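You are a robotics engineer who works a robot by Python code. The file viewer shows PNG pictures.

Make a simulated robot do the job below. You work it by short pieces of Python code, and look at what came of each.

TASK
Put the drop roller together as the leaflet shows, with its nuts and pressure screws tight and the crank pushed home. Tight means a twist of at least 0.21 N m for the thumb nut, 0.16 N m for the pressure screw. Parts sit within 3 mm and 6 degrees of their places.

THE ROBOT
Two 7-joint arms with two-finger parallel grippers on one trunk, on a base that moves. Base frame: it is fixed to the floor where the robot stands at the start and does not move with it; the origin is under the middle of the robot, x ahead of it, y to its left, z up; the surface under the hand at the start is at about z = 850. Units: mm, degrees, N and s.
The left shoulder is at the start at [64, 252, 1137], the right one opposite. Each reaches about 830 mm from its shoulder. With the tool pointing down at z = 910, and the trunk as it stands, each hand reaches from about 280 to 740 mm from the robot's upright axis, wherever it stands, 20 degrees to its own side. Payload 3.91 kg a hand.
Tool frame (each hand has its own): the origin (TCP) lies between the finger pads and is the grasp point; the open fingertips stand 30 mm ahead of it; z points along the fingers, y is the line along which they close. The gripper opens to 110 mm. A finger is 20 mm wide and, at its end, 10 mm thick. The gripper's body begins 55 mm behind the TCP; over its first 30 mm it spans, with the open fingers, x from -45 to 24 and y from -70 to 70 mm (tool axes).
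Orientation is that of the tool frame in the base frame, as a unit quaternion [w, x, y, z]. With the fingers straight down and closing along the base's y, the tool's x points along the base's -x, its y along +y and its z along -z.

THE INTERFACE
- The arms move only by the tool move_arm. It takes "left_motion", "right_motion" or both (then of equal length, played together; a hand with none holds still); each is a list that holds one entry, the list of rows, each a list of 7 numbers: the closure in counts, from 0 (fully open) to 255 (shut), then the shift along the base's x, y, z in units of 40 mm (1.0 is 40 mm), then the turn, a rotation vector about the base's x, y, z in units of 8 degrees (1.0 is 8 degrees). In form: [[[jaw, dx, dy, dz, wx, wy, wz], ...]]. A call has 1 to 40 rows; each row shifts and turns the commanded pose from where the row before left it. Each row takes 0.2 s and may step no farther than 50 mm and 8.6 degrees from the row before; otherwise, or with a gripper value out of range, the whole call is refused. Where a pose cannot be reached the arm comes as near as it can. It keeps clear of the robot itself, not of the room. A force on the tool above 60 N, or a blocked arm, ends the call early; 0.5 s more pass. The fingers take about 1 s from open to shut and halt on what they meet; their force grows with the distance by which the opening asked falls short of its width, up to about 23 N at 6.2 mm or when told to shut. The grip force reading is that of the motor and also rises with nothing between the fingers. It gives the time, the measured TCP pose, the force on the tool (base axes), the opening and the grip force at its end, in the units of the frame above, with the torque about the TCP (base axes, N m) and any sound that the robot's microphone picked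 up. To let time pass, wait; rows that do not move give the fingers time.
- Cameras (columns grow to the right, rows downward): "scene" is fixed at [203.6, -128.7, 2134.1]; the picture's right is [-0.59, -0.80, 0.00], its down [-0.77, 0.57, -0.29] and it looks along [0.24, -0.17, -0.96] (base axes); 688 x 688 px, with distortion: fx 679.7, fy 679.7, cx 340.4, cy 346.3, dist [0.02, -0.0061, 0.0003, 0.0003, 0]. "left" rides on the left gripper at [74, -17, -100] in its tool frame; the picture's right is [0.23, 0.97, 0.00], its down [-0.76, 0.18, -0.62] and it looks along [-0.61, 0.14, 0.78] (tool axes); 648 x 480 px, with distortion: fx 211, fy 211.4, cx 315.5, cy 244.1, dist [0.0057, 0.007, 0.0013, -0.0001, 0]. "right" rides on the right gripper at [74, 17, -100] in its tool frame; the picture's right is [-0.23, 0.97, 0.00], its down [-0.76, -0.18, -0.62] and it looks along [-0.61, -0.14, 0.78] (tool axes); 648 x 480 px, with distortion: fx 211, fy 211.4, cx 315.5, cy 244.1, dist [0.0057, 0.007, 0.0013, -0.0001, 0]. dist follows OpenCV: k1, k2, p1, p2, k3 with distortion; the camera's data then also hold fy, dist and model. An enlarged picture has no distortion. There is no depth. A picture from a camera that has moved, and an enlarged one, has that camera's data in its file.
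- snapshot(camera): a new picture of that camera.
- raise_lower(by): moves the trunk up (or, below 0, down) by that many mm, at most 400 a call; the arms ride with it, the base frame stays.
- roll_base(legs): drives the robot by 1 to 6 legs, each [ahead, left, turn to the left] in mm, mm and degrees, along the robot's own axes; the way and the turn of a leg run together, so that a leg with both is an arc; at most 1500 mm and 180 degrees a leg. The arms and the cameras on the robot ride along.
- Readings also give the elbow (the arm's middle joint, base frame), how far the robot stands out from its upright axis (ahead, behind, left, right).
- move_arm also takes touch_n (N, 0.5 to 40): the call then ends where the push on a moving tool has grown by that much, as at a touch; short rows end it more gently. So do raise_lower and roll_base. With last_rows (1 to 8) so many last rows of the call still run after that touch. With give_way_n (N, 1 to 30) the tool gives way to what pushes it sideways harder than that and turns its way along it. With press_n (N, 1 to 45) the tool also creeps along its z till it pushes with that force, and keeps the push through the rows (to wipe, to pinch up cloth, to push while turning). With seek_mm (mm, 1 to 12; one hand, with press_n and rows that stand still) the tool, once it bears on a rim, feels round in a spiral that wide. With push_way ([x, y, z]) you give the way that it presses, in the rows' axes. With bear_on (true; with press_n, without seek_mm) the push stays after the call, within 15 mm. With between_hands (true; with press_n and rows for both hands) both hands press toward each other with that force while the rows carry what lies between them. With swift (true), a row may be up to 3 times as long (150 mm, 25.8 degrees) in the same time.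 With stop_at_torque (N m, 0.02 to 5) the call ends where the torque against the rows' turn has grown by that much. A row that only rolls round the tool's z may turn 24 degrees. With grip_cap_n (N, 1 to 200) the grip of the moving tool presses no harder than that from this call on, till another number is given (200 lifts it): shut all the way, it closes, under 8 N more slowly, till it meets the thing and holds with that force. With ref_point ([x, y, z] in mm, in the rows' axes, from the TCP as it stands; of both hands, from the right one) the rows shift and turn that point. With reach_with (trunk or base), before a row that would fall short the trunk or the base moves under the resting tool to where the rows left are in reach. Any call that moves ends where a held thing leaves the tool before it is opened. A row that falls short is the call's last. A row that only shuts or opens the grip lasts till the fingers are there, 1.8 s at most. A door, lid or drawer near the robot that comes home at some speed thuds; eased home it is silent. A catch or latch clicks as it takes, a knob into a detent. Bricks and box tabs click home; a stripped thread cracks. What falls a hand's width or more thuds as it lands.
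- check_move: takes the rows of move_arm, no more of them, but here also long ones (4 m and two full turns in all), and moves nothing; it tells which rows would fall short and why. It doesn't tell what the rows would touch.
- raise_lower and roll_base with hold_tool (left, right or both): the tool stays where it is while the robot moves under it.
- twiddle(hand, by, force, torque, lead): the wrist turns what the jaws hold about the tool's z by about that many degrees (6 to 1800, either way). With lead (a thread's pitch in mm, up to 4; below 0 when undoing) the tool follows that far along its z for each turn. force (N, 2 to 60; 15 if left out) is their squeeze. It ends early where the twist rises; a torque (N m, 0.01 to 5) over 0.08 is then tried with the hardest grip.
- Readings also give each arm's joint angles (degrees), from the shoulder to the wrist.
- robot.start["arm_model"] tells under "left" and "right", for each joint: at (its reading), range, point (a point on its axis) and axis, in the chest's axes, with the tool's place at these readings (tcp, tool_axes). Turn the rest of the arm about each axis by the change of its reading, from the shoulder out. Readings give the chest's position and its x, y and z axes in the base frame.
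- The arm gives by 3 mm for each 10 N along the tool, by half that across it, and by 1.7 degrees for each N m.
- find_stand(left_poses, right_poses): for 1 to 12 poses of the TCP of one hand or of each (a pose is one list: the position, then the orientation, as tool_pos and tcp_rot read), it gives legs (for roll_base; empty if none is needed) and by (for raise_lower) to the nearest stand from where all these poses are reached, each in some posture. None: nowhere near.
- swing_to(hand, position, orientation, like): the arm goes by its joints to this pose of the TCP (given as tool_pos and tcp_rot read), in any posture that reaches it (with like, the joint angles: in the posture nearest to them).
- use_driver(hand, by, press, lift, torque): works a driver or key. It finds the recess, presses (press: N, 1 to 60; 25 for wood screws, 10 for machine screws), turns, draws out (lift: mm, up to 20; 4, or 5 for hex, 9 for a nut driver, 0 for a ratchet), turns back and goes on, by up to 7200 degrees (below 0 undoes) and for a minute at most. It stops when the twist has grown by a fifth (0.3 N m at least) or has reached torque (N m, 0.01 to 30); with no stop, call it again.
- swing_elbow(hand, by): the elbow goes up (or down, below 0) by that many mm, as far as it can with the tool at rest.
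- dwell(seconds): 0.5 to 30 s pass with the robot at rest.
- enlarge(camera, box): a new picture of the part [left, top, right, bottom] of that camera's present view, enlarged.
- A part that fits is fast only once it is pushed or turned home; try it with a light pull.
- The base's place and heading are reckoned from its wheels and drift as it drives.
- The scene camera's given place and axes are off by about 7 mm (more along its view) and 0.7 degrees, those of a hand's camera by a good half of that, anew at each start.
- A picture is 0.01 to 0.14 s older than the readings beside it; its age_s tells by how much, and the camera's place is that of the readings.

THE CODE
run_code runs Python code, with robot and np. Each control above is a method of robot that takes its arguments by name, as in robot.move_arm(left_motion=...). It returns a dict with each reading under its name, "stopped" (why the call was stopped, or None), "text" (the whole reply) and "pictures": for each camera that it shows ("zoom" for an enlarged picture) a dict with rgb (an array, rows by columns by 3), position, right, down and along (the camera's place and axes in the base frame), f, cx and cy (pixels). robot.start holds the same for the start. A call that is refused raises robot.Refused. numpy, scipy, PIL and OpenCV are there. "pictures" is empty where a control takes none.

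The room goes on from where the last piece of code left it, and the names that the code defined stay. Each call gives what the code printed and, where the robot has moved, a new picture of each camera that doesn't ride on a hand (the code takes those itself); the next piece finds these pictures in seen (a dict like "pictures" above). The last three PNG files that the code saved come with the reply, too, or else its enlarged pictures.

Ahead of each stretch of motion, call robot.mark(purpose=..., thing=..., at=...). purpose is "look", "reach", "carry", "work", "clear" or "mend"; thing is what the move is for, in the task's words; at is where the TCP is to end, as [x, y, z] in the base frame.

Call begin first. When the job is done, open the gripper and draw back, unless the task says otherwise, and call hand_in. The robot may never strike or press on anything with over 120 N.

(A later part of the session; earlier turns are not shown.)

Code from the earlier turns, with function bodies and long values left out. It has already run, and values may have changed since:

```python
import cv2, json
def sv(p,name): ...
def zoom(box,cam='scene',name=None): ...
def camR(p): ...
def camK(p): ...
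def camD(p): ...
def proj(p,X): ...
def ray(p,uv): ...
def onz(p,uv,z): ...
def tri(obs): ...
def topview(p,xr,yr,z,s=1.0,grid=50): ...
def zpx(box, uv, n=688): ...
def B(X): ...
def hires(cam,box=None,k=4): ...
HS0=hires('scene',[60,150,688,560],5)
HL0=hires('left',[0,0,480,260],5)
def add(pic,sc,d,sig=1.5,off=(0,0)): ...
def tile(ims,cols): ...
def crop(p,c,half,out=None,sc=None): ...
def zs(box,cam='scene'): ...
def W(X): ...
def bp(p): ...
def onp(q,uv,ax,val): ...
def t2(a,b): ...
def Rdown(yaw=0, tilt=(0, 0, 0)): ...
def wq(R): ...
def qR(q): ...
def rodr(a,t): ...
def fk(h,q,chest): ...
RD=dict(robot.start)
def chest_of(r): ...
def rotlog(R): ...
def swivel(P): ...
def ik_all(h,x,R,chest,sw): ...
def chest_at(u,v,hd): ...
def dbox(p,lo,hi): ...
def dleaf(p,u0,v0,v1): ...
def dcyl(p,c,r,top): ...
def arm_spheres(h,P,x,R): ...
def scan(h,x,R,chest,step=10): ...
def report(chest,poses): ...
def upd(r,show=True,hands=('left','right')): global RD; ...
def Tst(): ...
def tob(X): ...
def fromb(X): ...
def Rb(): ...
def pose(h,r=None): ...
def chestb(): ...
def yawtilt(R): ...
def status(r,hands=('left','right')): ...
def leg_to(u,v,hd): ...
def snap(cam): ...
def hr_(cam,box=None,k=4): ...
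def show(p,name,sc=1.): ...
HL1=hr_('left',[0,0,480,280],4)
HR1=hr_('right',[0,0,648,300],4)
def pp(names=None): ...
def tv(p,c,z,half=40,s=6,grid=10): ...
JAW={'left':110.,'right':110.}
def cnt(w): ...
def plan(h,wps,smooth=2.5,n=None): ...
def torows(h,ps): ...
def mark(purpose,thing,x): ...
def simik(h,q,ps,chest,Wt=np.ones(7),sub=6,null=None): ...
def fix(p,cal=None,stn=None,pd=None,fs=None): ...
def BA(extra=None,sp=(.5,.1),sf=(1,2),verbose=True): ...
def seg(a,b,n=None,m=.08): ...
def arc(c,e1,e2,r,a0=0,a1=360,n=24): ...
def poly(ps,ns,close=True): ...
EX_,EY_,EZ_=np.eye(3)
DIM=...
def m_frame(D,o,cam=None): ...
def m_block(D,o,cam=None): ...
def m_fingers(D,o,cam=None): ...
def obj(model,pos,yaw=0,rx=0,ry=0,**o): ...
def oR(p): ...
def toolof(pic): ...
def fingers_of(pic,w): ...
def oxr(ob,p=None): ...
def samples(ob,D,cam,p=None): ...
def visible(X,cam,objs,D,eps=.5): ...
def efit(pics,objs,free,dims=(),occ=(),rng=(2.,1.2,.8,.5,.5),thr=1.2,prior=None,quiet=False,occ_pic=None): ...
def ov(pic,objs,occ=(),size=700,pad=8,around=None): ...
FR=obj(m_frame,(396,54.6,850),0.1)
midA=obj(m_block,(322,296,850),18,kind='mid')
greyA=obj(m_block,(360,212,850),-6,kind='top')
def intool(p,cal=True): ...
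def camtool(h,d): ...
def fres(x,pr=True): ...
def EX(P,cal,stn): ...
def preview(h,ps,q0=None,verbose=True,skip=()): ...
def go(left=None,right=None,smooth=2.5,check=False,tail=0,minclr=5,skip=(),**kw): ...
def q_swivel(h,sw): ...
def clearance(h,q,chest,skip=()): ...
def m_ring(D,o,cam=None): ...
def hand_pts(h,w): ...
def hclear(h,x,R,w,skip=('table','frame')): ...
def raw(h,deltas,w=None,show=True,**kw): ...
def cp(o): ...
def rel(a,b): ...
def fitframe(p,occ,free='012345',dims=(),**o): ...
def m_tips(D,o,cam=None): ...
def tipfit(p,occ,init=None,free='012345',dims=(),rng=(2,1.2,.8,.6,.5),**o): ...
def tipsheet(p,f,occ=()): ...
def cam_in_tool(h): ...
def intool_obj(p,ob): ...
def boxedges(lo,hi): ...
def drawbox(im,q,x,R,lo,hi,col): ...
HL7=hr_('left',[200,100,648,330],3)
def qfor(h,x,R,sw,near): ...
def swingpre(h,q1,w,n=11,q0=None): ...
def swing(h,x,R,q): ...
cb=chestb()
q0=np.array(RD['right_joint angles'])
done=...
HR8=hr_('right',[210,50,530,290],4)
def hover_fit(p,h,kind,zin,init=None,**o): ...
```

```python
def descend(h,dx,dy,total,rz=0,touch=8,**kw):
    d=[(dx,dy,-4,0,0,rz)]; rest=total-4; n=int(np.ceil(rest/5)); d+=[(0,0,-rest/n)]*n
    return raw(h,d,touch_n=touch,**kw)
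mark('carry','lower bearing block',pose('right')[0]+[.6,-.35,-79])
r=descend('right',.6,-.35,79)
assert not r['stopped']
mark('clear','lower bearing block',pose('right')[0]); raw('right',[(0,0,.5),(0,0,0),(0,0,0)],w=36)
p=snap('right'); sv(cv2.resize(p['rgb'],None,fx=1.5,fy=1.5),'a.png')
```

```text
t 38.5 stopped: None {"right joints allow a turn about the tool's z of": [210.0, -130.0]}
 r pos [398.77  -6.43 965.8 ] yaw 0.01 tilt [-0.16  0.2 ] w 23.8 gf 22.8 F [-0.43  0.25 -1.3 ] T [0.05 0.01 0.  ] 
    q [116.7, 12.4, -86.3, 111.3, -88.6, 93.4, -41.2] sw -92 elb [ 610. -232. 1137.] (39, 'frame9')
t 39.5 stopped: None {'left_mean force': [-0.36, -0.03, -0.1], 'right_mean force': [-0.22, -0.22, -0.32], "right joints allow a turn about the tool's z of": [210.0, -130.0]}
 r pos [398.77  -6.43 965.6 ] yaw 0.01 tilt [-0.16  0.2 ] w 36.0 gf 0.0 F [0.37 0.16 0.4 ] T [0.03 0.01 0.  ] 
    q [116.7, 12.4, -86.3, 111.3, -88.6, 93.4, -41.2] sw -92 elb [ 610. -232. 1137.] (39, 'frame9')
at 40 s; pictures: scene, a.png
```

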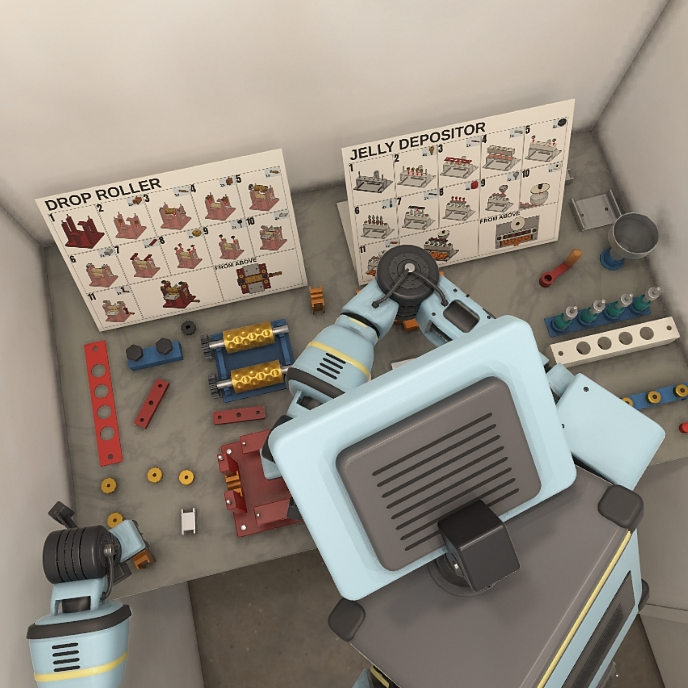

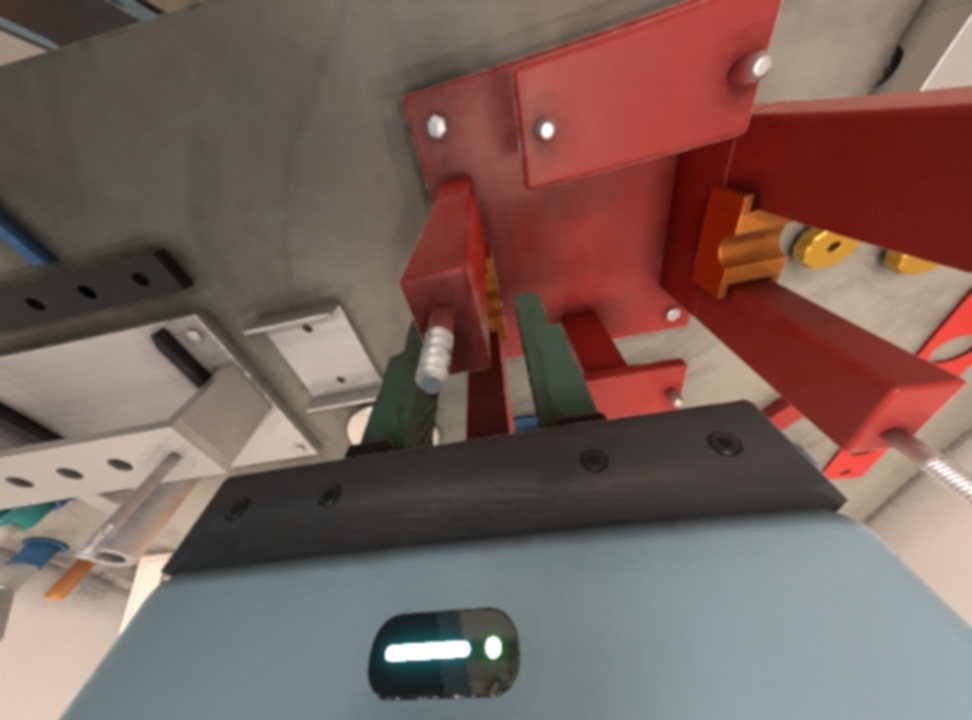

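```python
def visible(X,cam,objs,D,eps=.5):
    vis=np.ones(len(X),bool)
    for ob in objs:
        x,R=oxr(ob); o=(cam-x)@R; d=(X-x)@R-o; d[np.abs(d)<1e-9]=1e-9
        for b in ob['model'](D,ob['o'],o)[1]:
            if isinstance(b[0],str):
                _,ax,c,r,lo,hi=b; k=[i for i in range(3) if i!=ax]; oo=o[k]-np.array(c); dd=d[:,k]
                A=(dd**2).sum(1); Bq=dd@oo; Cq=oo@oo-(r-eps)**2; disc=Bq*Bq-A*Cq; sq=np.sqrt(np.maximum(disc,0))
                t0=(lo+eps-o[ax])/d[:,ax]; t1=(hi-eps-o[ax])/d[:,ax]; tn=np.maximum((-Bq-sq)/A,np.minimum(t0,t1)); tf=np.minimum((-Bq+sq)/A,np.maximum(t0,t1)); vis&=~((disc>0)&(tn<tf)&(tn<1)&(tf>0))
            else:
                lo,hi=b; t0=(np.array(lo)+eps-o)/d; t1=(np.array(hi)-eps-o)/d; tn=np.minimum(t0,t1).max(1); tf=np.maximum(t0,t1).min(1); vis&=~((tn<tf)&(tn<1)&(tf>0))
    return vis
def sil(ax,c,r,lo,hi,cam,n=10):
    k=[i for i in range(3) if i!=ax]; o=cam[k]-np.array(c); a=np.arctan2(o[1],o[0]); b=np.arccos(min(r/np.linalg.norm(o),1)); E=[]
    for s in(1,-1):
        p=np.zeros(3); p[k]=np.array(c)+r*np.array([np.cos(a+s*b),np.sin(a+s*b)]); p1=p.copy(); p[ax]=lo; p1[ax]=hi; E.append(seg(p,p1,n))
    return E
DIM.update(rr=22.5,rl=46.5,shr=12.,shl=49.5,sfr=7.,g0=76.5,g1=88.5,gr=24.5,c0=78.,c1=84.,cr=12.,e1=104.,e2=77.)
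def m_roller(D,o,cam):
    long_=o['long']; end=D['e1'] if long_ else D['e2']; E=[]; cy=lambda r,lo,hi:('cyl',1,(0,0),r,lo,hi)
    Bx=[cy(D['rr'],-D['rl'],D['rl']),cy(D['shr'],-D['shl'],D['shl']),cy(D['sfr'],-end,D['g0']),cy(D['gr'],D['g0'],D['g1'])]
    E+=sil(1,(0,0),D['rr'],-D['rl'],D['rl'],cam,20)+sil(1,(0,0),D['sfr'],D['shl'],D['g0'],cam)+sil(1,(0,0),D['sfr'],-(D['c0'] if long_ else end-1),-D['shl'],cam)
    for s in(1,-1): E+=[arc((0,s*D['rl'],0),EX_,EZ_,D['rr'],n=40),arc((0,s*D['shl'],0),EX_,EZ_,D['shr'],n=24)]
    E.append(arc((0,D['g0'],0),EX_,EZ_,D['sfr'],n=16)); E.append(arc((0,-end,0),EX_,EZ_,D['sfr']-1,n=16))
    if long_:
        Bx.append(cy(D['cr'],-D['c1'],-D['c0'])); E+=[arc((0,-D[k],0),EX_,EZ_,D['cr'],n=24) for k in('c0','c1')]+sil(1,(0,0),D['sfr'],-end+1,-D['c1'],cam)
    return E,Bx
rol1=obj(m_roller,(590.5,40,881),0,long=True); rol2=obj(m_roller,(671,40,881),0,long=False)
efit([HL0,HL1,HS0],[rol1,rol2],['0125']*2,rng=(3,2,1.2,.8),dims=('rr','rl'))
efit([HL0,HL1,HS0],[rol1,rol2],['0125']*2,rng=(2,1.2,.8,.6),dims=('rr','rl','shr','shl','sfr','g0','c0','c1','cr','e1','e2'))
sv(tile([ov(p,[rol1,rol2],size=700) for p in(HL0,HL1)],2),'a.png')
```

```text
n 1065 med|e| 0.18 [[589.94, 39.05, 879.89, 0.0, 0.0, -0.06], [669.59, 38.83, 880.37, 0.0, 0.0, -0.07]] {'rr': 21.76, 'rl': 45.89}
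n 1085 med|e| 0.13 [[589.94, 38.9, 879.92, 0.0, 0.0, -0.05], [669.66, 38.76, 880.17, 0.0, 0.0, -0.09]] {'rr': 21.75, 'rl': 45.91, 'shr': 11.96, 'shl': 48.91, 'sfr': 6.98, 'g0': 76.7, 'c0': 76.87, 'c1': 83.56, 'cr': 11.78, 'e1': 103.65, 'e2': 76.72}
at 40 s; pictures: a.png
```

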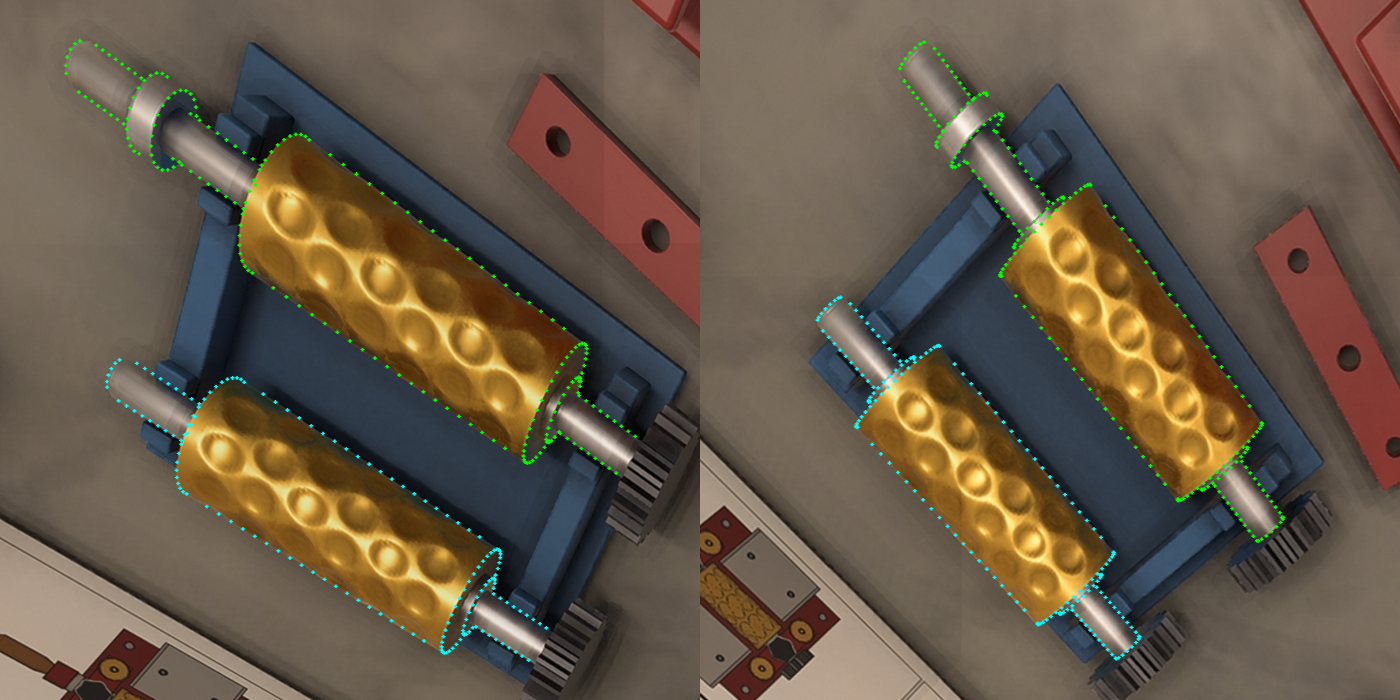

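```python
x,R=pose('right')
Rw=[((x[0],x[1],1066),None,36,30),((490,15,1066),Rdown(-40),62),((590,43,990),Rdown(-90),62),((590,43,948),None,None,25)]
mark('reach','lower roller',(590,43,899)); r=go(right=Rw,smooth=2)
HR9=hr_('right',[200,40,470,290],4); fg=fingers_of(HR9,62)
efit([HR9],[rol1],['0125'],occ=[fg],rng=(3,2,1.2,.8,.6)); sv(ov(HR9,[rol1],[fg],900),'a.png')
```

```text
pre r: 20 rows; min clr (46, 'frame9') row 0 ; margins [44, 34, 57, 33, 74, 14, 130] err 0.0 ; end q [117, 19, -90, 81, -90, 90, 13] sw -90
t 44.0 stopped: None {"right joints allow a turn about the tool's z of": [160.0, -180.0]}
 r pos [590.54  41.07 949.  ] yaw -90.03 tilt [-0.38 -0.16] w 61.2 gf 0.0 F [-0.78 -0.22  0.4 ] T [0.   0.   0.02] 
    q [119.5, 18.7, -93.0, 81.6, -87.3, 88.5, 12.9] sw -87 elb [ 628. -263. 1147.] (101, 'jelly1')
n 189 med|e| 0.07 [[589.66, 39.82, 880.47, 0.0, 0.0, -0.28]] {}
at 44 s; pictures: scene, a.png
```

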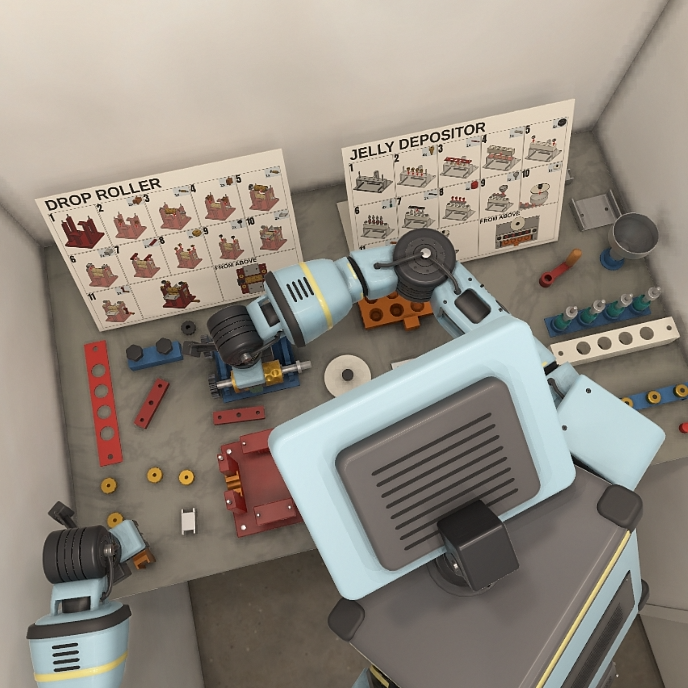

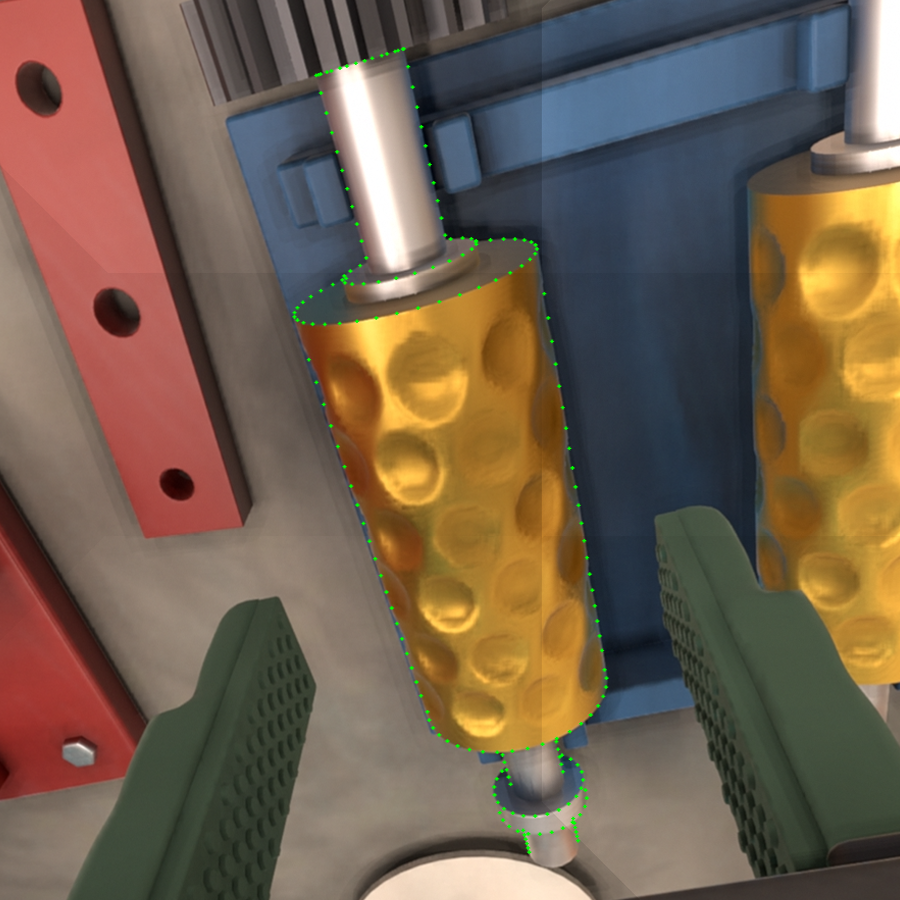

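```python
def delta_to(p,ob,want):
    it,M=intool_obj(p,ob); R=toolof(p)[1]; return R.apply(it-np.array(want,float))
def grip(h,w=0.,**kw): return raw(h,[(0,0,0)],w=w,**kw)
d=delta_to(HR9,rol1,(-4,0,19)); print(d); x,R=pose('right')
r=go(right=[(x+d*[1,1,.3],None,None,18),(x+d,None,None,18)],smooth=2)
p=snap('right'); sv(p,'a.png')
grip('right'); assert 40<RD['right_gripper_width']<45
mark('carry','lower roller',(396,59,1040))
x,R=pose('right'); r=go(right=[(x+[0,0,45],None,None,18)],smooth=2,tail=2)
```

```text
[ -0.34   1.77 -50.27]
 pre r: 5 rows; min clr (96, 'jelly1') row 3 ; margins [51, 41, 52, 62, 73, 27, 159] err 0.0 ; end q [115, 18, -95, 81, -91, 84, 13] sw -86
t 45.4 stopped: None {"right joints allow a turn about the tool's z of": [160.0, -180.0]}
 r pos [588.21  43.23 897.  ] yaw -90.03 tilt [-0.38 -0.16] w 61.2 gf 0.1 F [0.49 0.64 0.  ] T [-0.04 -0.02 -0.01] 
    q [115.0, 18.0, -95.2, 80.6, -90.9, 84.4, 12.9] sw -87 elb [ 626. -259. 1120.] (95, 'jelly1')
t 46.5 stopped: None {'left_mean force': [0.07, -0.01, 0.04], 'right_mean force': [0.57, 0.0, 0.1], "right joints allow a turn about the tool's z of": [160.0, -180.0]}
 r pos [588.75  43.24 896.9 ] yaw -90.13 tilt [-0.32 -0.06] w 43.5 gf 22.8 F [ 0.17 -0.91  0.8 ] T [-0.02 -0.02  0.02] 
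    q [115.0, 18.0, -95.2, 80.6, -91.0, 84.4, 12.9] sw -87 elb [ 626. -259. 1120.] (95, 'jelly1')
 pre r: 7 rows; min clr (95, 'jelly1') row 0 ; margins [51, 41, 52, 63, 73, 27, 159] err 0.0 ; end q [119, 19, -93, 81, -88, 88, 13] sw -87
t 48.0 stopped: None {'left_mean force': [0.17, 0.23, -0.44], 'right_mean force': [0.02, 0.13, -13.42], "right joints allow a turn about the tool's z of": [160.0, -180.0]}
 r pos [588.54  43.48 943.3 ] yaw -90.03 tilt [-0.32 -0.06] w 43.5 gf 23.4 F [  0.42  -0.47 -14.1 ] T [-0.02 -0.02 -0.01] 
    q [118.7, 18.3, -92.7, 81.3, -88.1, 88.5, 13.0] sw -87 elb [ 628. -259. 1143.] (101, 'jelly1')
at 48 s; pictures: scene, a.png
```

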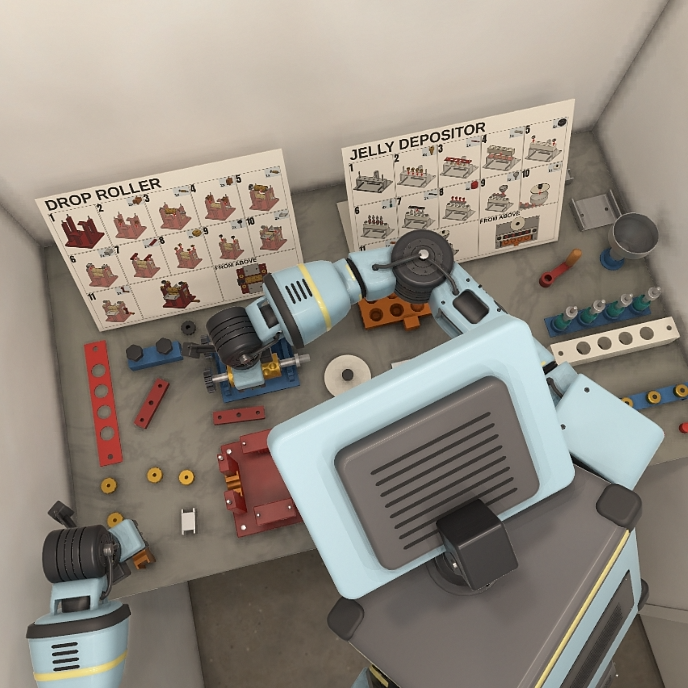

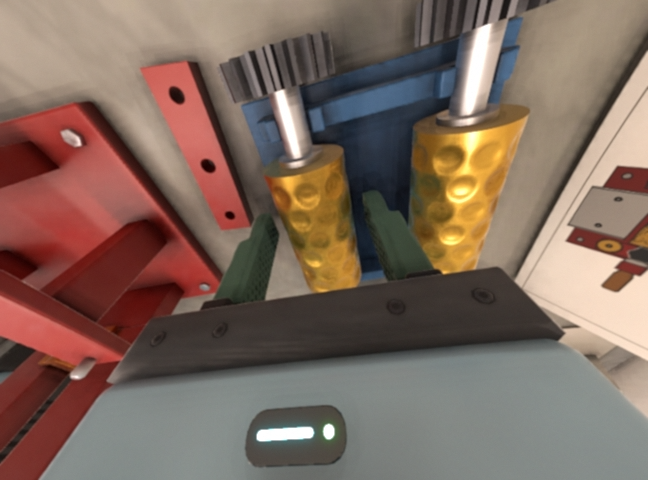

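```python
Rw=[((580,46,1072),None,None,26),((396,59,1074),Rdown(-90),None,26),((396,59,1030),None,None,18),((396,59,964),None,None,16)]
mark('carry','lower roller',(396,59,942)); r=go(right=Rw,smooth=2.2,minclr=0)
HR10=hr_('right',[140,10,520,290],4); show(HR10,'a.png',.9)
```

```text
pre r: 21 rows; min clr (37, 'frame9') row 20 ; margins [39, 26, 54, 48, 76, 16, 130] err 0.0 ; end q [123, 4, -93, 96, -85, 87, 42] sw -84
t 53.1 stopped: None {"right joints allow a turn about the tool's z of": [130.0, -210.0]}
 r pos [395.94  57.65 965.5 ] yaw -90.19 tilt [ 0.03 -0.16] w 43.5 gf 22.7 F [  0.16   0.39 -13.7 ] T [0.01 0.03 0.  ] 
    q [122.5, 3.4, -92.7, 95.5, -84.8, 87.2, 42.1] sw -84 elb [ 578. -190. 1167.] (38, 'frame9')
at 53 s; pictures: scene, a.png
```

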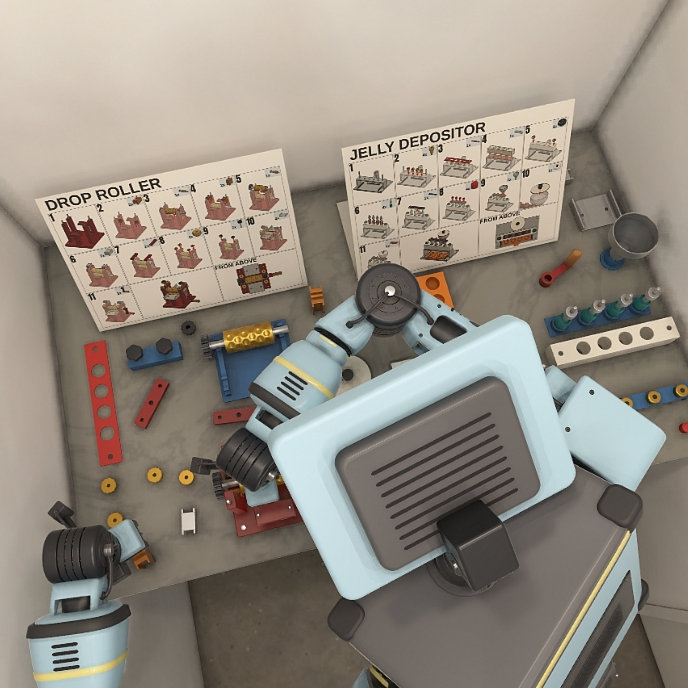

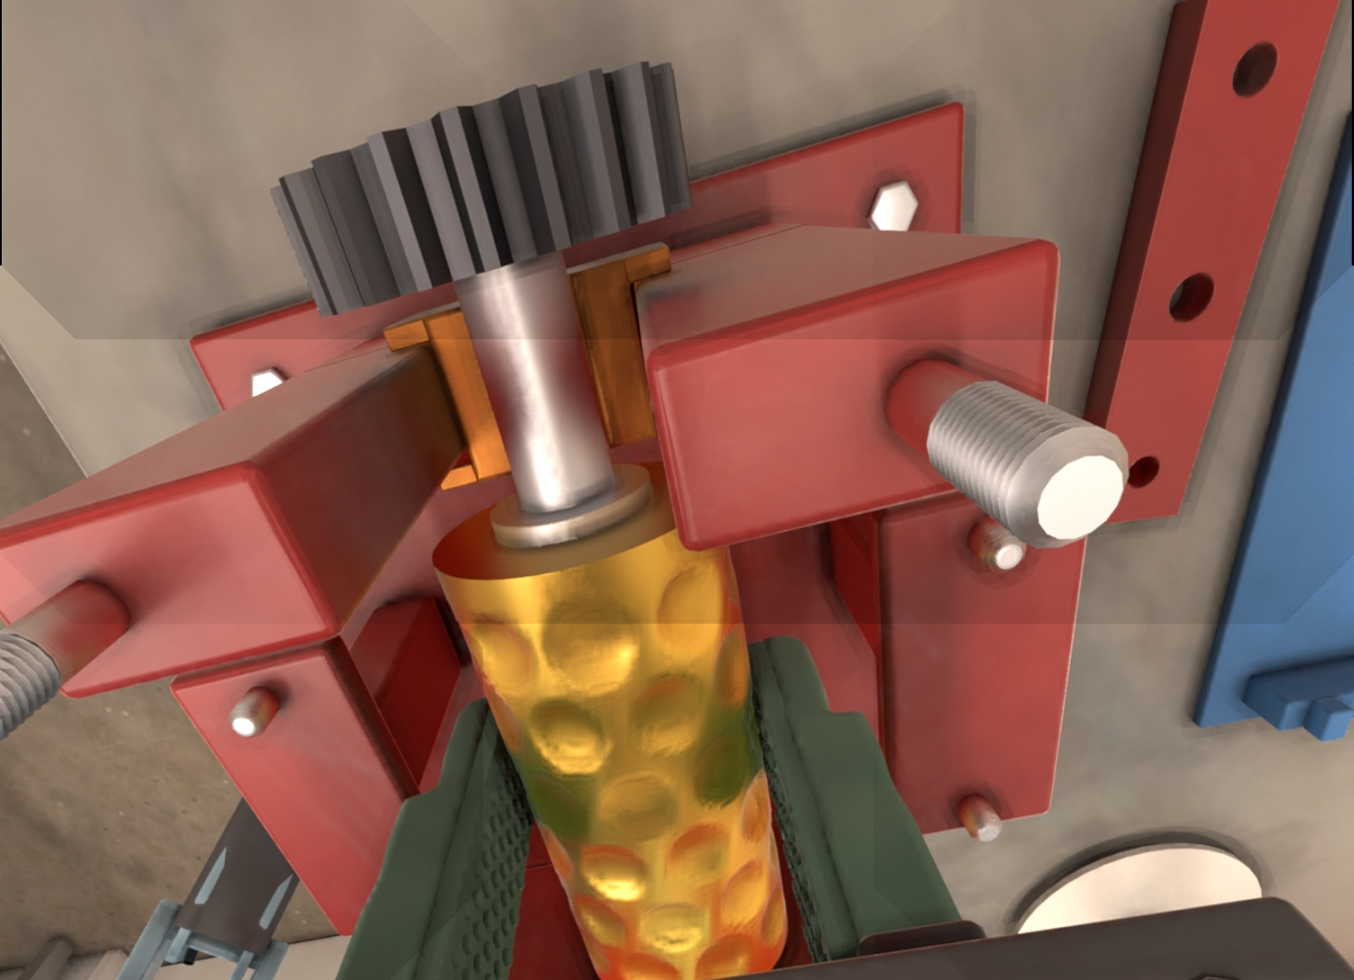

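```python
x,R=toolof(HR10); fg=fingers_of(HR10,43.5); ro=obj(m_roller,x+[0,-4,-19],0,long=True); fo=cp(FR); fo['p'][:3]=(395.5,55,851.5)
efit([HR10],[ro],['01235'],occ=[fg,fo],rng=(2.5,1.5,1,.7,.5),prior=[2,2,1.5,.7,1]); print(intool_obj(HR10,ro)[0])
f=tipfit(HR10,[fg,ro],fo,rng=(3,2,1.2,.8,.6,.5)); print('roller in frame',rel(ro,f))
bL=obj(m_block,f['p'][:3]+[0,62,51],0,kind='low'); efit([HR10],[bL],['015'],occ=[fg,ro,f],rng=(1.5,1,.7,.5)); print('block in frame',rel(bL,f))
sv(ov(HR10,[ro,bL,f],[fg],1100),'a.png')
```

```text
n 122 med|e| 0.13 [[396.15, 55.2, 945.78, 0.09, 0.0, -0.33]] {}
[-4.3  -0.01 18.55]
n 44 med|e| 0.08 [[394.97, 55.08, 852.49, 0.01, -0.01, -0.11]] {}
roller in frame (array([ 1.2 ,  0.15, 93.29]), array([ 0.08,  0.01, -0.22]))
n 129 med|e| 0.13 [[395.11, 116.53, 903.49, 0.0, 0.0, -0.39]] {}
block in frame (array([ 0.03, 61.46, 50.99]), array([-0.01,  0.01, -0.28]))
at 53 s; pictures: a.png
```

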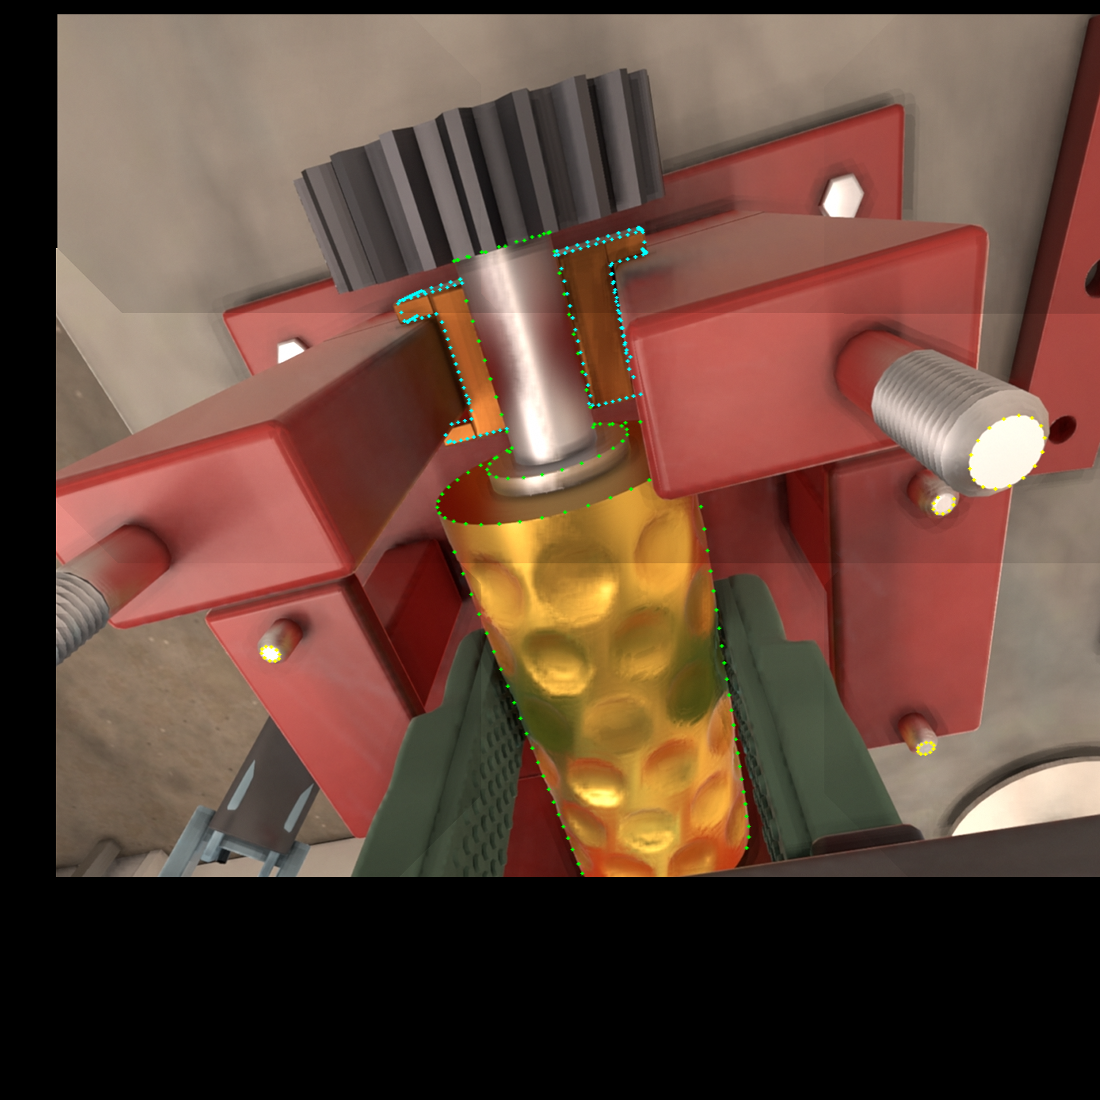

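```python
z0=pose('right')[0][2]
r=raw('right',[(-1.2,-.4,-4,0,0,.2),(0,0,-5),(0,0,-4),(0,0,-3),(0,0,-2),(0,0,-2),(0,0,-1.5),(0,0,-1.5),(0,0,-1),(0,0,-1)],touch_n=7)
print('down',z0-pose('right')[0][2])
HR11=hr_('right',[200,50,500,260],4); x,R=toolof(HR11); fg=fingers_of(HR11,43.5); ro=obj(m_roller,x+[0,-4,-19],0,long=True)
efit([HR11],[ro],['01235'],occ=[fg,fo],rng=(2.5,1.5,1,.7,.5),prior=[2,2,1.5,.7,1]); f=tipfit(HR11,[fg,ro],fo,rng=(3,2,1.2,.8,.6,.5)); print('roller in frame',rel(ro,f))
sv(ov(HR11,[ro,f],[fg],1000),'a.png')
```

```text
t 55.4 stopped: stopped in row 9 (right hand): the force on the tool changed by as much as was asked; the commanded pose now lies on the row's line, as far along as the tool got {"right joints allow a turn about the tool's z of": [130.0, -210.0], 'stopped in row 9 (right hand)': "the force on the tool changed by as much as was asked; the commanded pose now lies on the row's line, as far along as the tool got"}
 r pos [394.71  57.99 944.9 ] yaw -90.19 tilt [ 0.03 -0.16] w 43.5 gf 23.3 F [ -0.59  -0.9  -11.7 ] T [-0.06  0.04  0.03] 
    q [120.8, 3.3, -94.2, 95.6, -86.6, 85.8, 42.3] sw -84 elb [ 578. -189. 1157.] (18, 'frame9')
down 20.600000000000023
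n 99 med|e| 0.08 [[395.2, 55.19, 927.64, -0.61, 0.0, -0.36]] {}
n 10 med|e| 0.14 [[394.61, 55.34, 853.68, -0.01, -0.05, -0.11]] {}
roller in frame (array([ 0.65, -0.16, 73.96]), array([-0.61,  0.05, -0.25]))
at 55 s; pictures: scene, a.png
```

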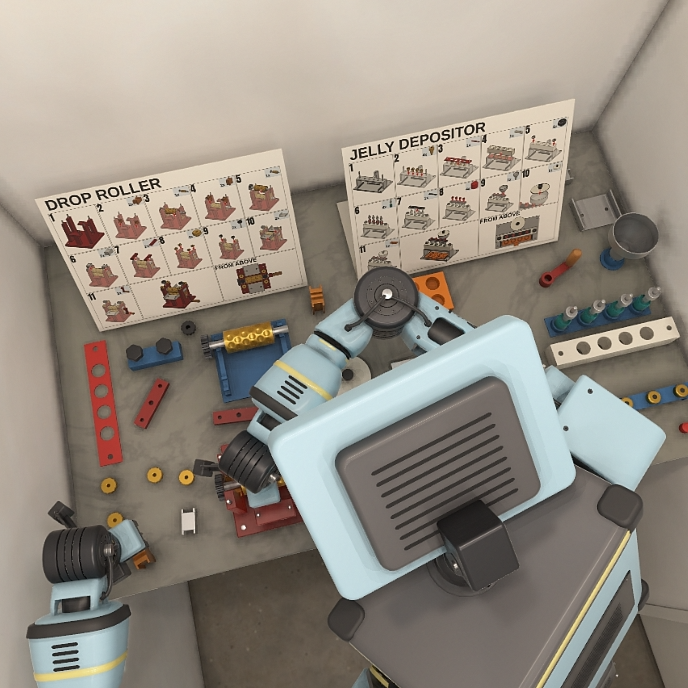

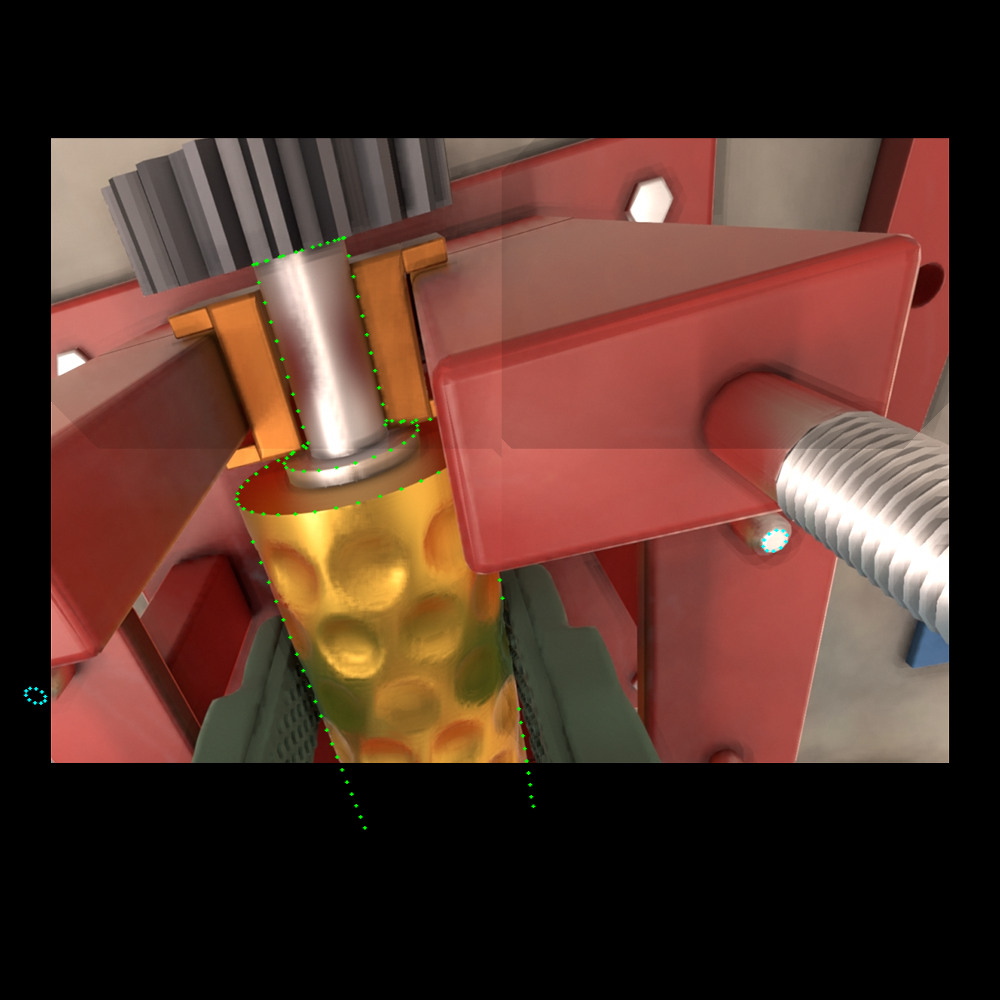

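```python
mark('clear','lower roller',pose('right')[0]); raw('right',[(0,0,-.7),(0,0,0),(0,0,0)],w=52)
HR11=hr_('right',[120,20,520,270],4); x,R=toolof(HR11); fg=fingers_of(HR11,52)
f=tipfit(HR11,[fg,ro],fo,rng=(3,2,1.2,.8,.6,.5)); ro['p'][:3]=f['p'][:3]+[0,0,71.5]
efit([HR11],[ro],['01235'],occ=[fg,fo],rng=(1.5,1,.7,.5),prior=[2,2,1.5,.7,1]); print('roller in frame',rel(ro,f))
midB=obj(m_block,(715,-104,851),-4,kind='mid'); DIM['hm']=44.5
efit([HL1,HR1,HS0,HL0],[midB],['015'],rng=(4,3,2,1.2,.8,.6)); efit([HL1,HR1,HS0,HL0],[midB],['0125'],rng=(1.2,.8,.6),dims=('hm',))
efit([HL7],[midA,greyA],['0125']*2,occ=[fingers_of(HL7,44)],rng=(3,2,1.2,.8,.6))
sv(tile([ov(p,[midB],size=330) for p in(HL1,HR1,HS0)]+[ov(HL7,[midA],size=330)],4),'a.png'); sv(ov(HR11,[ro,f],[fg],800),'b.png')
```

```text
t 56.6 stopped: None {'left_mean force': [0.03, 0.13, -0.24], 'right_mean force': [0.36, 0.01, 0.09], "right joints allow a turn about the tool's z of": [130.0, -210.0]}
 r pos [394.17  58.75 945.3 ] yaw -90.19 tilt [ 0.03 -0.16] w 52.2 gf 0.1 F [ 0.2  -0.46 -0.5 ] T [-0.01  0.01  0.  ] 
    q [120.7, 3.1, -94.2, 95.6, -86.6, 85.8, 42.4] sw -84 elb [ 576. -189. 1156.] (18, 'frame9')
n 18 med|e| 0.14 [[397.98, 55.4, 854.09, -0.1, -1.61, 0.87]] {}
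n 83 med|e| 0.16 [[396.76, 55.43, 926.17, -0.31, 0.0, -0.99]] {}
roller in frame (array([ 0.81, -0.1 , 72.08]), array([-0.2 ,  1.61, -1.86]))
n 955 med|e| 0.20 [[716.78, -106.18, 851.0, 0.0, 0.0, -4.83]] {}
n 983 med|e| 0.19 [[717.51, -106.71, 849.4, 0.0, 0.0, -4.84]] {'hm': 44.42}
n 446 med|e| 0.22 [[322.43, 302.13, 849.67, 0.0, 0.0, 19.21], [358.56, 212.85, 852.59, 0.0, 0.0, -8.17]] {}
at 57 s; pictures: scene, a.png, b.png
```

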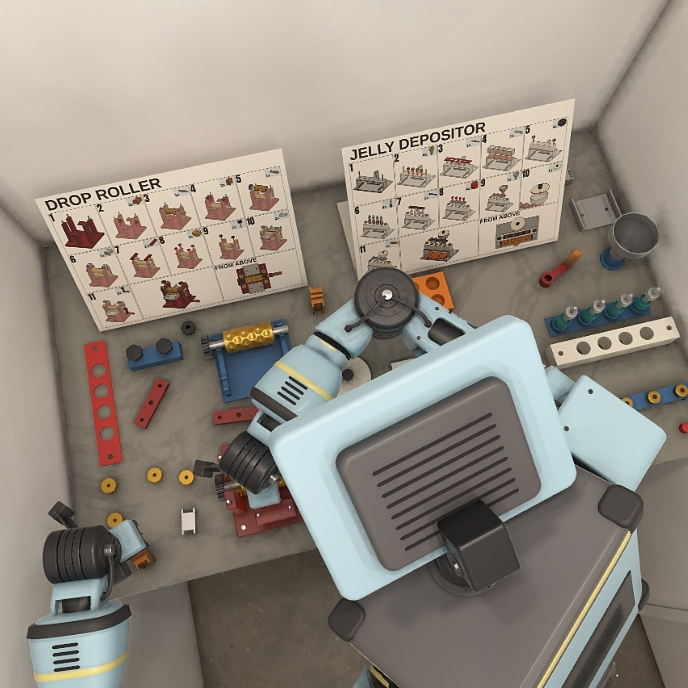

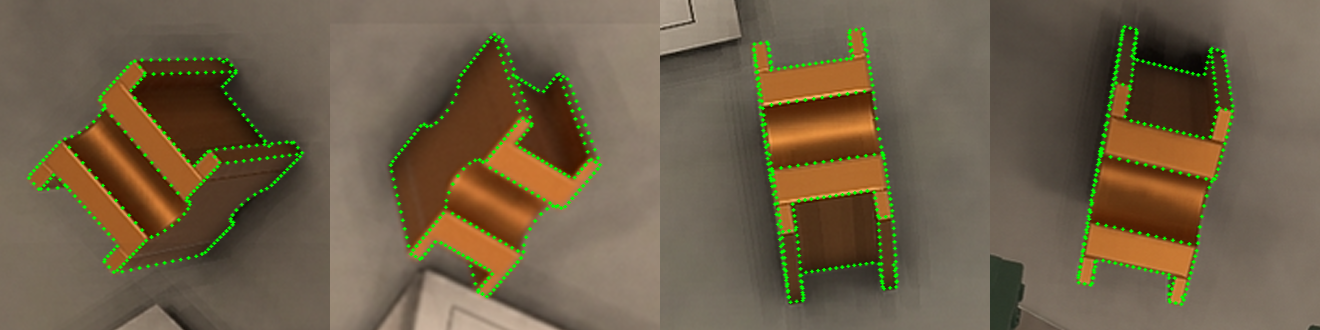

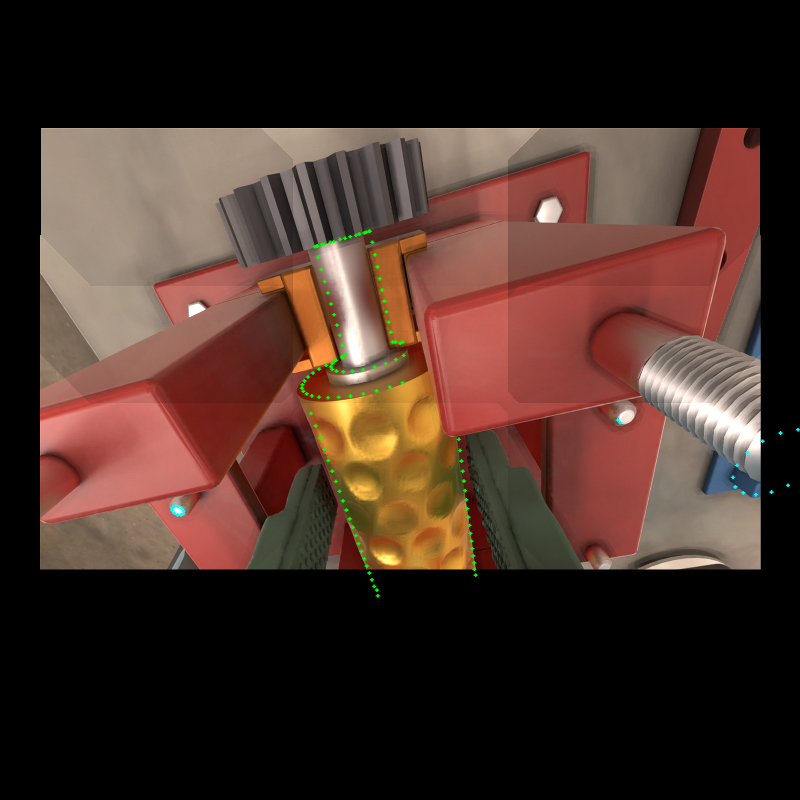

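```python
DIM['hm']=43.6
efit([HL7],[midA],['0125'],occ=[fingers_of(HL7,44)],rng=(1.2,.8,.6,.4))
d=delta_to(HL7,midA,(0,0,60.6)); xl,_=pose('left'); print(d)
x,R=pose('right')
Rw=[((x[0],x[1],1068),None,52,32),((520,10,1070),Rdown(-60),44),((717.5,-106.7,1010),Rdown(-4.8),44),((717.5,-106.7,960),None,None,25)]
Lw=[(xl+d*[1,1,.4],None,None,18),(xl+d,None,None,18)]
mark('reach','middle bearing blocks',(717.5,-106.7,911)); r=go(Lw,Rw,smooth=2)
HR12=hr_('right',[240,100,400,250],4); HL12=hr_('left',[240,140,400,280],4)
efit([HR12],[midB],['0125'],occ=[fingers_of(HR12,44)],rng=(3,2,1.2,.8,.6,.4)); efit([HL12],[midA],['0125'],occ=[fingers_of(HL12,44)],rng=(2,1.2,.8,.6,.4)); print(intool_obj(HL12,midA)[0],intool_obj(HR12,midB)[0])
sv(tile([ov(HR12,[midB],[fingers_of(HR12,44)],500,40),ov(HL12,[midA],[fingers_of(HL12,44)],500,40)],2),'a.png')
```

```text
n 250 med|e| 0.19 [[322.59, 302.22, 850.82, 0.0, 0.0, 19.25]] {}
[ -1.23   1.72 -74.06]
 pre l: 20 rows; min clr (31, 'lwall5') row 8 ; margins [53, 76, 60, 44, 70, 18, 146] err 0.0 ; end q [110, 54, -87, 100, -94, 89, 25] sw 91
 pre r: 20 rows; min clr (26, 'frame9') row 0 ; margins [40, 26, 53, 48, 73, 15, 82] err 0.0 ; end q [116, 45, -86, 90, -91, 93, -90] sw -93
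t 60.8 stopped: None {"left joints allow a turn about the tool's z of": [190.0, -140.0], "right joints allow a turn about the tool's z of": [260.0, -80.0]}
 l pos [320.71 303.59 913.9 ] yaw -160.82 tilt [ 0.04 -0.11] w 43.8 gf 0.1 F [-0.5 -0.1  0.6] T [-0.01 -0.01 -0.02] 
    q [109.3, 53.7, -86.2, 99.9, -94.6, 88.6, 25.3] sw 92 elb [  11.  306. 1113.] (32, 'lwall5')
 r pos [ 718.27 -108.12  958.1 ] yaw -4.58 tilt [-0.15  0.21] w 44.4 gf 0.0 F [-0.32 -0.02 -0.2 ] T [-0.01  0.01  0.  ] 
    q [113.9, 44.8, -84.1, 90.1, -91.7, 93.9, -90.3] sw -94 elb [ 662. -411. 1130.] (82, 'jelly1')
n 246 med|e| 0.11 [[716.78, -105.62, 853.24, 0.0, 0.0, -4.83]] {}
n 245 med|e| 0.09 [[322.62, 302.83, 850.92, 0.0, 0.0, 18.86]] {}
[ 1.06  1.18 61.32] [  1.49   1.66 107.34]
at 61 s; pictures: scene, a.png
```

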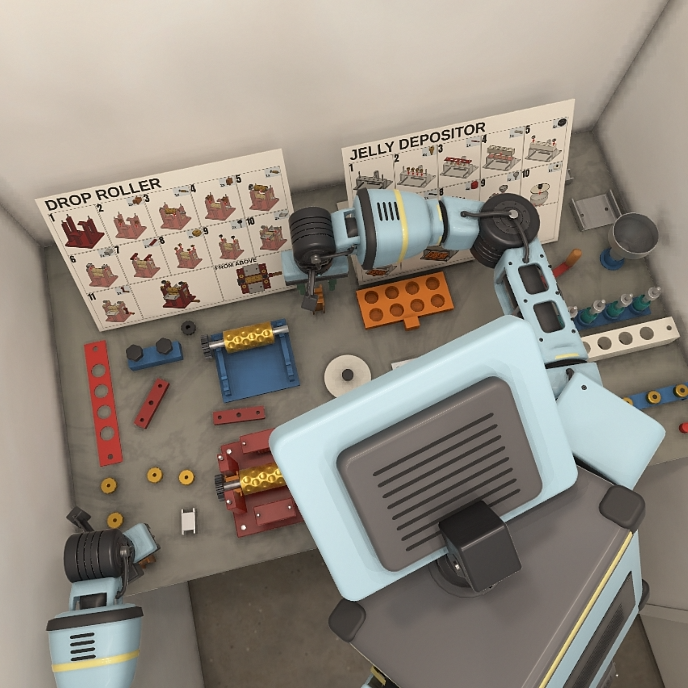

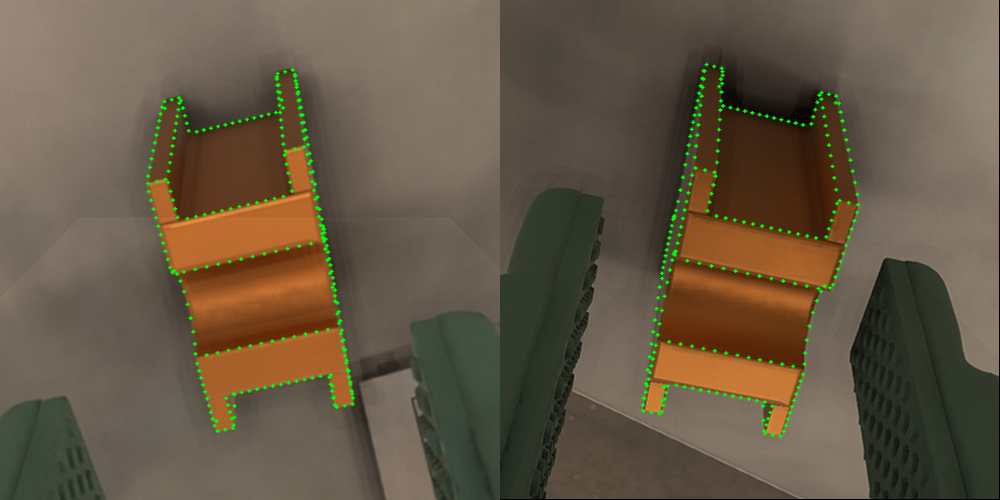

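```python
d=delta_to(HR12,midB,(0,0,60.6)); x,R=pose('right'); print(d)
go(right=[(x+d*[1,1,.4],None,None,18),(x+d,None,None,18)],smooth=2)
p=snap('right'); sv(p,'c.png')
def grip2():
    JAW.update(left=0.,right=0.); upd(robot.move_arm(left_motion=[[[255,0,0,0,0,0,0]]],right_motion=[[[255,0,0,0,0,0,0]]]))
grip2(); assert 20<RD['left_gripper_width']<26 and 20<RD['right_gripper_width']<26
xl,_=pose('left'); x,R=pose('right')
Lw=[(xl+[0,0,50],None,None,25),((395,205,1068),Rdown(180)),((395,116.6,1066),Rdown(180),None,26)]
Rw=[(x+[-4,0,50],None,None,25),((560,-150,1075),Rdown(0))]
mark('carry','middle bearing blocks',Lw[-1][0]); r=go(Lw,Rw,smooth=2)
HL13=hr_('left',[200,60,500,300],4); bl,f,fg,r=hover_fit(HL13,'left','mid',61.3,(1,0))
```

```text
[ -1.52   1.65 -46.74]
 pre r: 5 rows; min clr (77, 'jelly1') row 4 ; margins [57, 67, 61, 54, 69, 22, 82] err 0.0 ; end q [110, 44, -86, 89, -95, 89, -90] sw -93
t 62.1 stopped: None {"right joints allow a turn about the tool's z of": [260.0, -80.0]}
 r pos [ 716.93 -103.91  912.9 ] yaw -4.69 tilt [0.08 0.24] w 44.4 gf 0.1 F [-0.47  0.34  0.2 ] T [-0.01  0.01 -0.02] 
    q [111.1, 44.5, -87.5, 89.9, -93.8, 88.5, -90.0] sw -92 elb [ 662. -409. 1113.] (77, 'jelly1')
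t 63.3 stopped: None {'left_mean force': [-0.22, -0.64, -0.01], 'right_mean force': [0.04, -0.39, -0.16], "left joints allow a turn about the tool's z of": [190.0, -140.0], "right joints allow a turn about the tool's z of": [260.0, -80.0]}
 l pos [320.83 303.31 914.2 ] yaw -160.82 tilt [-0.07 -0.15] w 24.2 gf 22.9 F [ 0.53 -1.51  0.6 ] T [-0.03 -0.01  0.01] 
    q [109.6, 53.8, -86.0, 100.0, -94.4, 88.8, 25.4] sw 92 elb [  11.  307. 1112.] (31, 'lwall5')
 r pos [ 716.93 -103.91  913.1 ] yaw -4.69 tilt [0.08 0.24] w 23.8 gf 23.5 F [ 0.04 -0.85 -0.2 ] T [ 0.02 -0.02  0.03] 
    q [111.1, 44.5, -87.4, 89.9, -93.8, 88.5, -90.0] sw -92 elb [ 662. -409. 1113.] (77, 'jelly1')
 pre l: 12 rows; min clr (31, 'lwall5') row 0 ; margins [45, 54, 61, 38, 70, 11, 134] err 0.0 ; end q [125, 31, -79, 106, -79, 102, 38] sw 94
 pre r: 12 rows; min clr (77, 'jelly1') row 0 ; margins [43, 67, 60, 24, 70, 12, 82] err 0.0 ; end q [127, 48, -78, 120, -74, 103, -65] sw -95
t 66.1 stopped: None {"left joints allow a turn about the tool's z of": [210.0, -140.0], "right joints allow a turn about the tool's z of": [240.0, -110.0]}
 l pos [ 395.81  116.89 1063.7 ] yaw 179.90 tilt [0.09 0.14] w 24.2 gf 23.6 F [ 0.18 -0.68 -2.8 ] T [0.   0.   0.01] 
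    q [128.0, 31.0, -83.6, 106.2, -77.1, 99.0, 36.7] sw 90 elb [ 137.  275. 1200.] (80, 'lwallE')
 r pos [ 559.56 -150.07 1073.7 ] yaw 0.01 tilt [-0.27 -0.41] w 23.8 gf 22.9 F [-0.63 -0.81 -3.3 ] T [ 0.03  0.   -0.01] 
    q [126.5, 47.7, -77.8, 120.3, -74.3, 103.6, -64.8] sw -95 elb [ 660. -430. 1186.] (94, 'jelly1')
n 208 med|e| 0.13 [[397.83, 116.5, 1000.26, -0.27, 0.01, -0.43]] {}
n 94 med|e| 0.05 [[395.25, 53.94, 850.09, 0.07, 0.18, -0.08]] {}
in tool [ 0.88  0.03 62.25] rel (array([  2.01,  62.75, 150.09]), array([-0.34, -0.18, -0.35]))
at 66 s; pictures: scene, c.png, a.png, b.png
```

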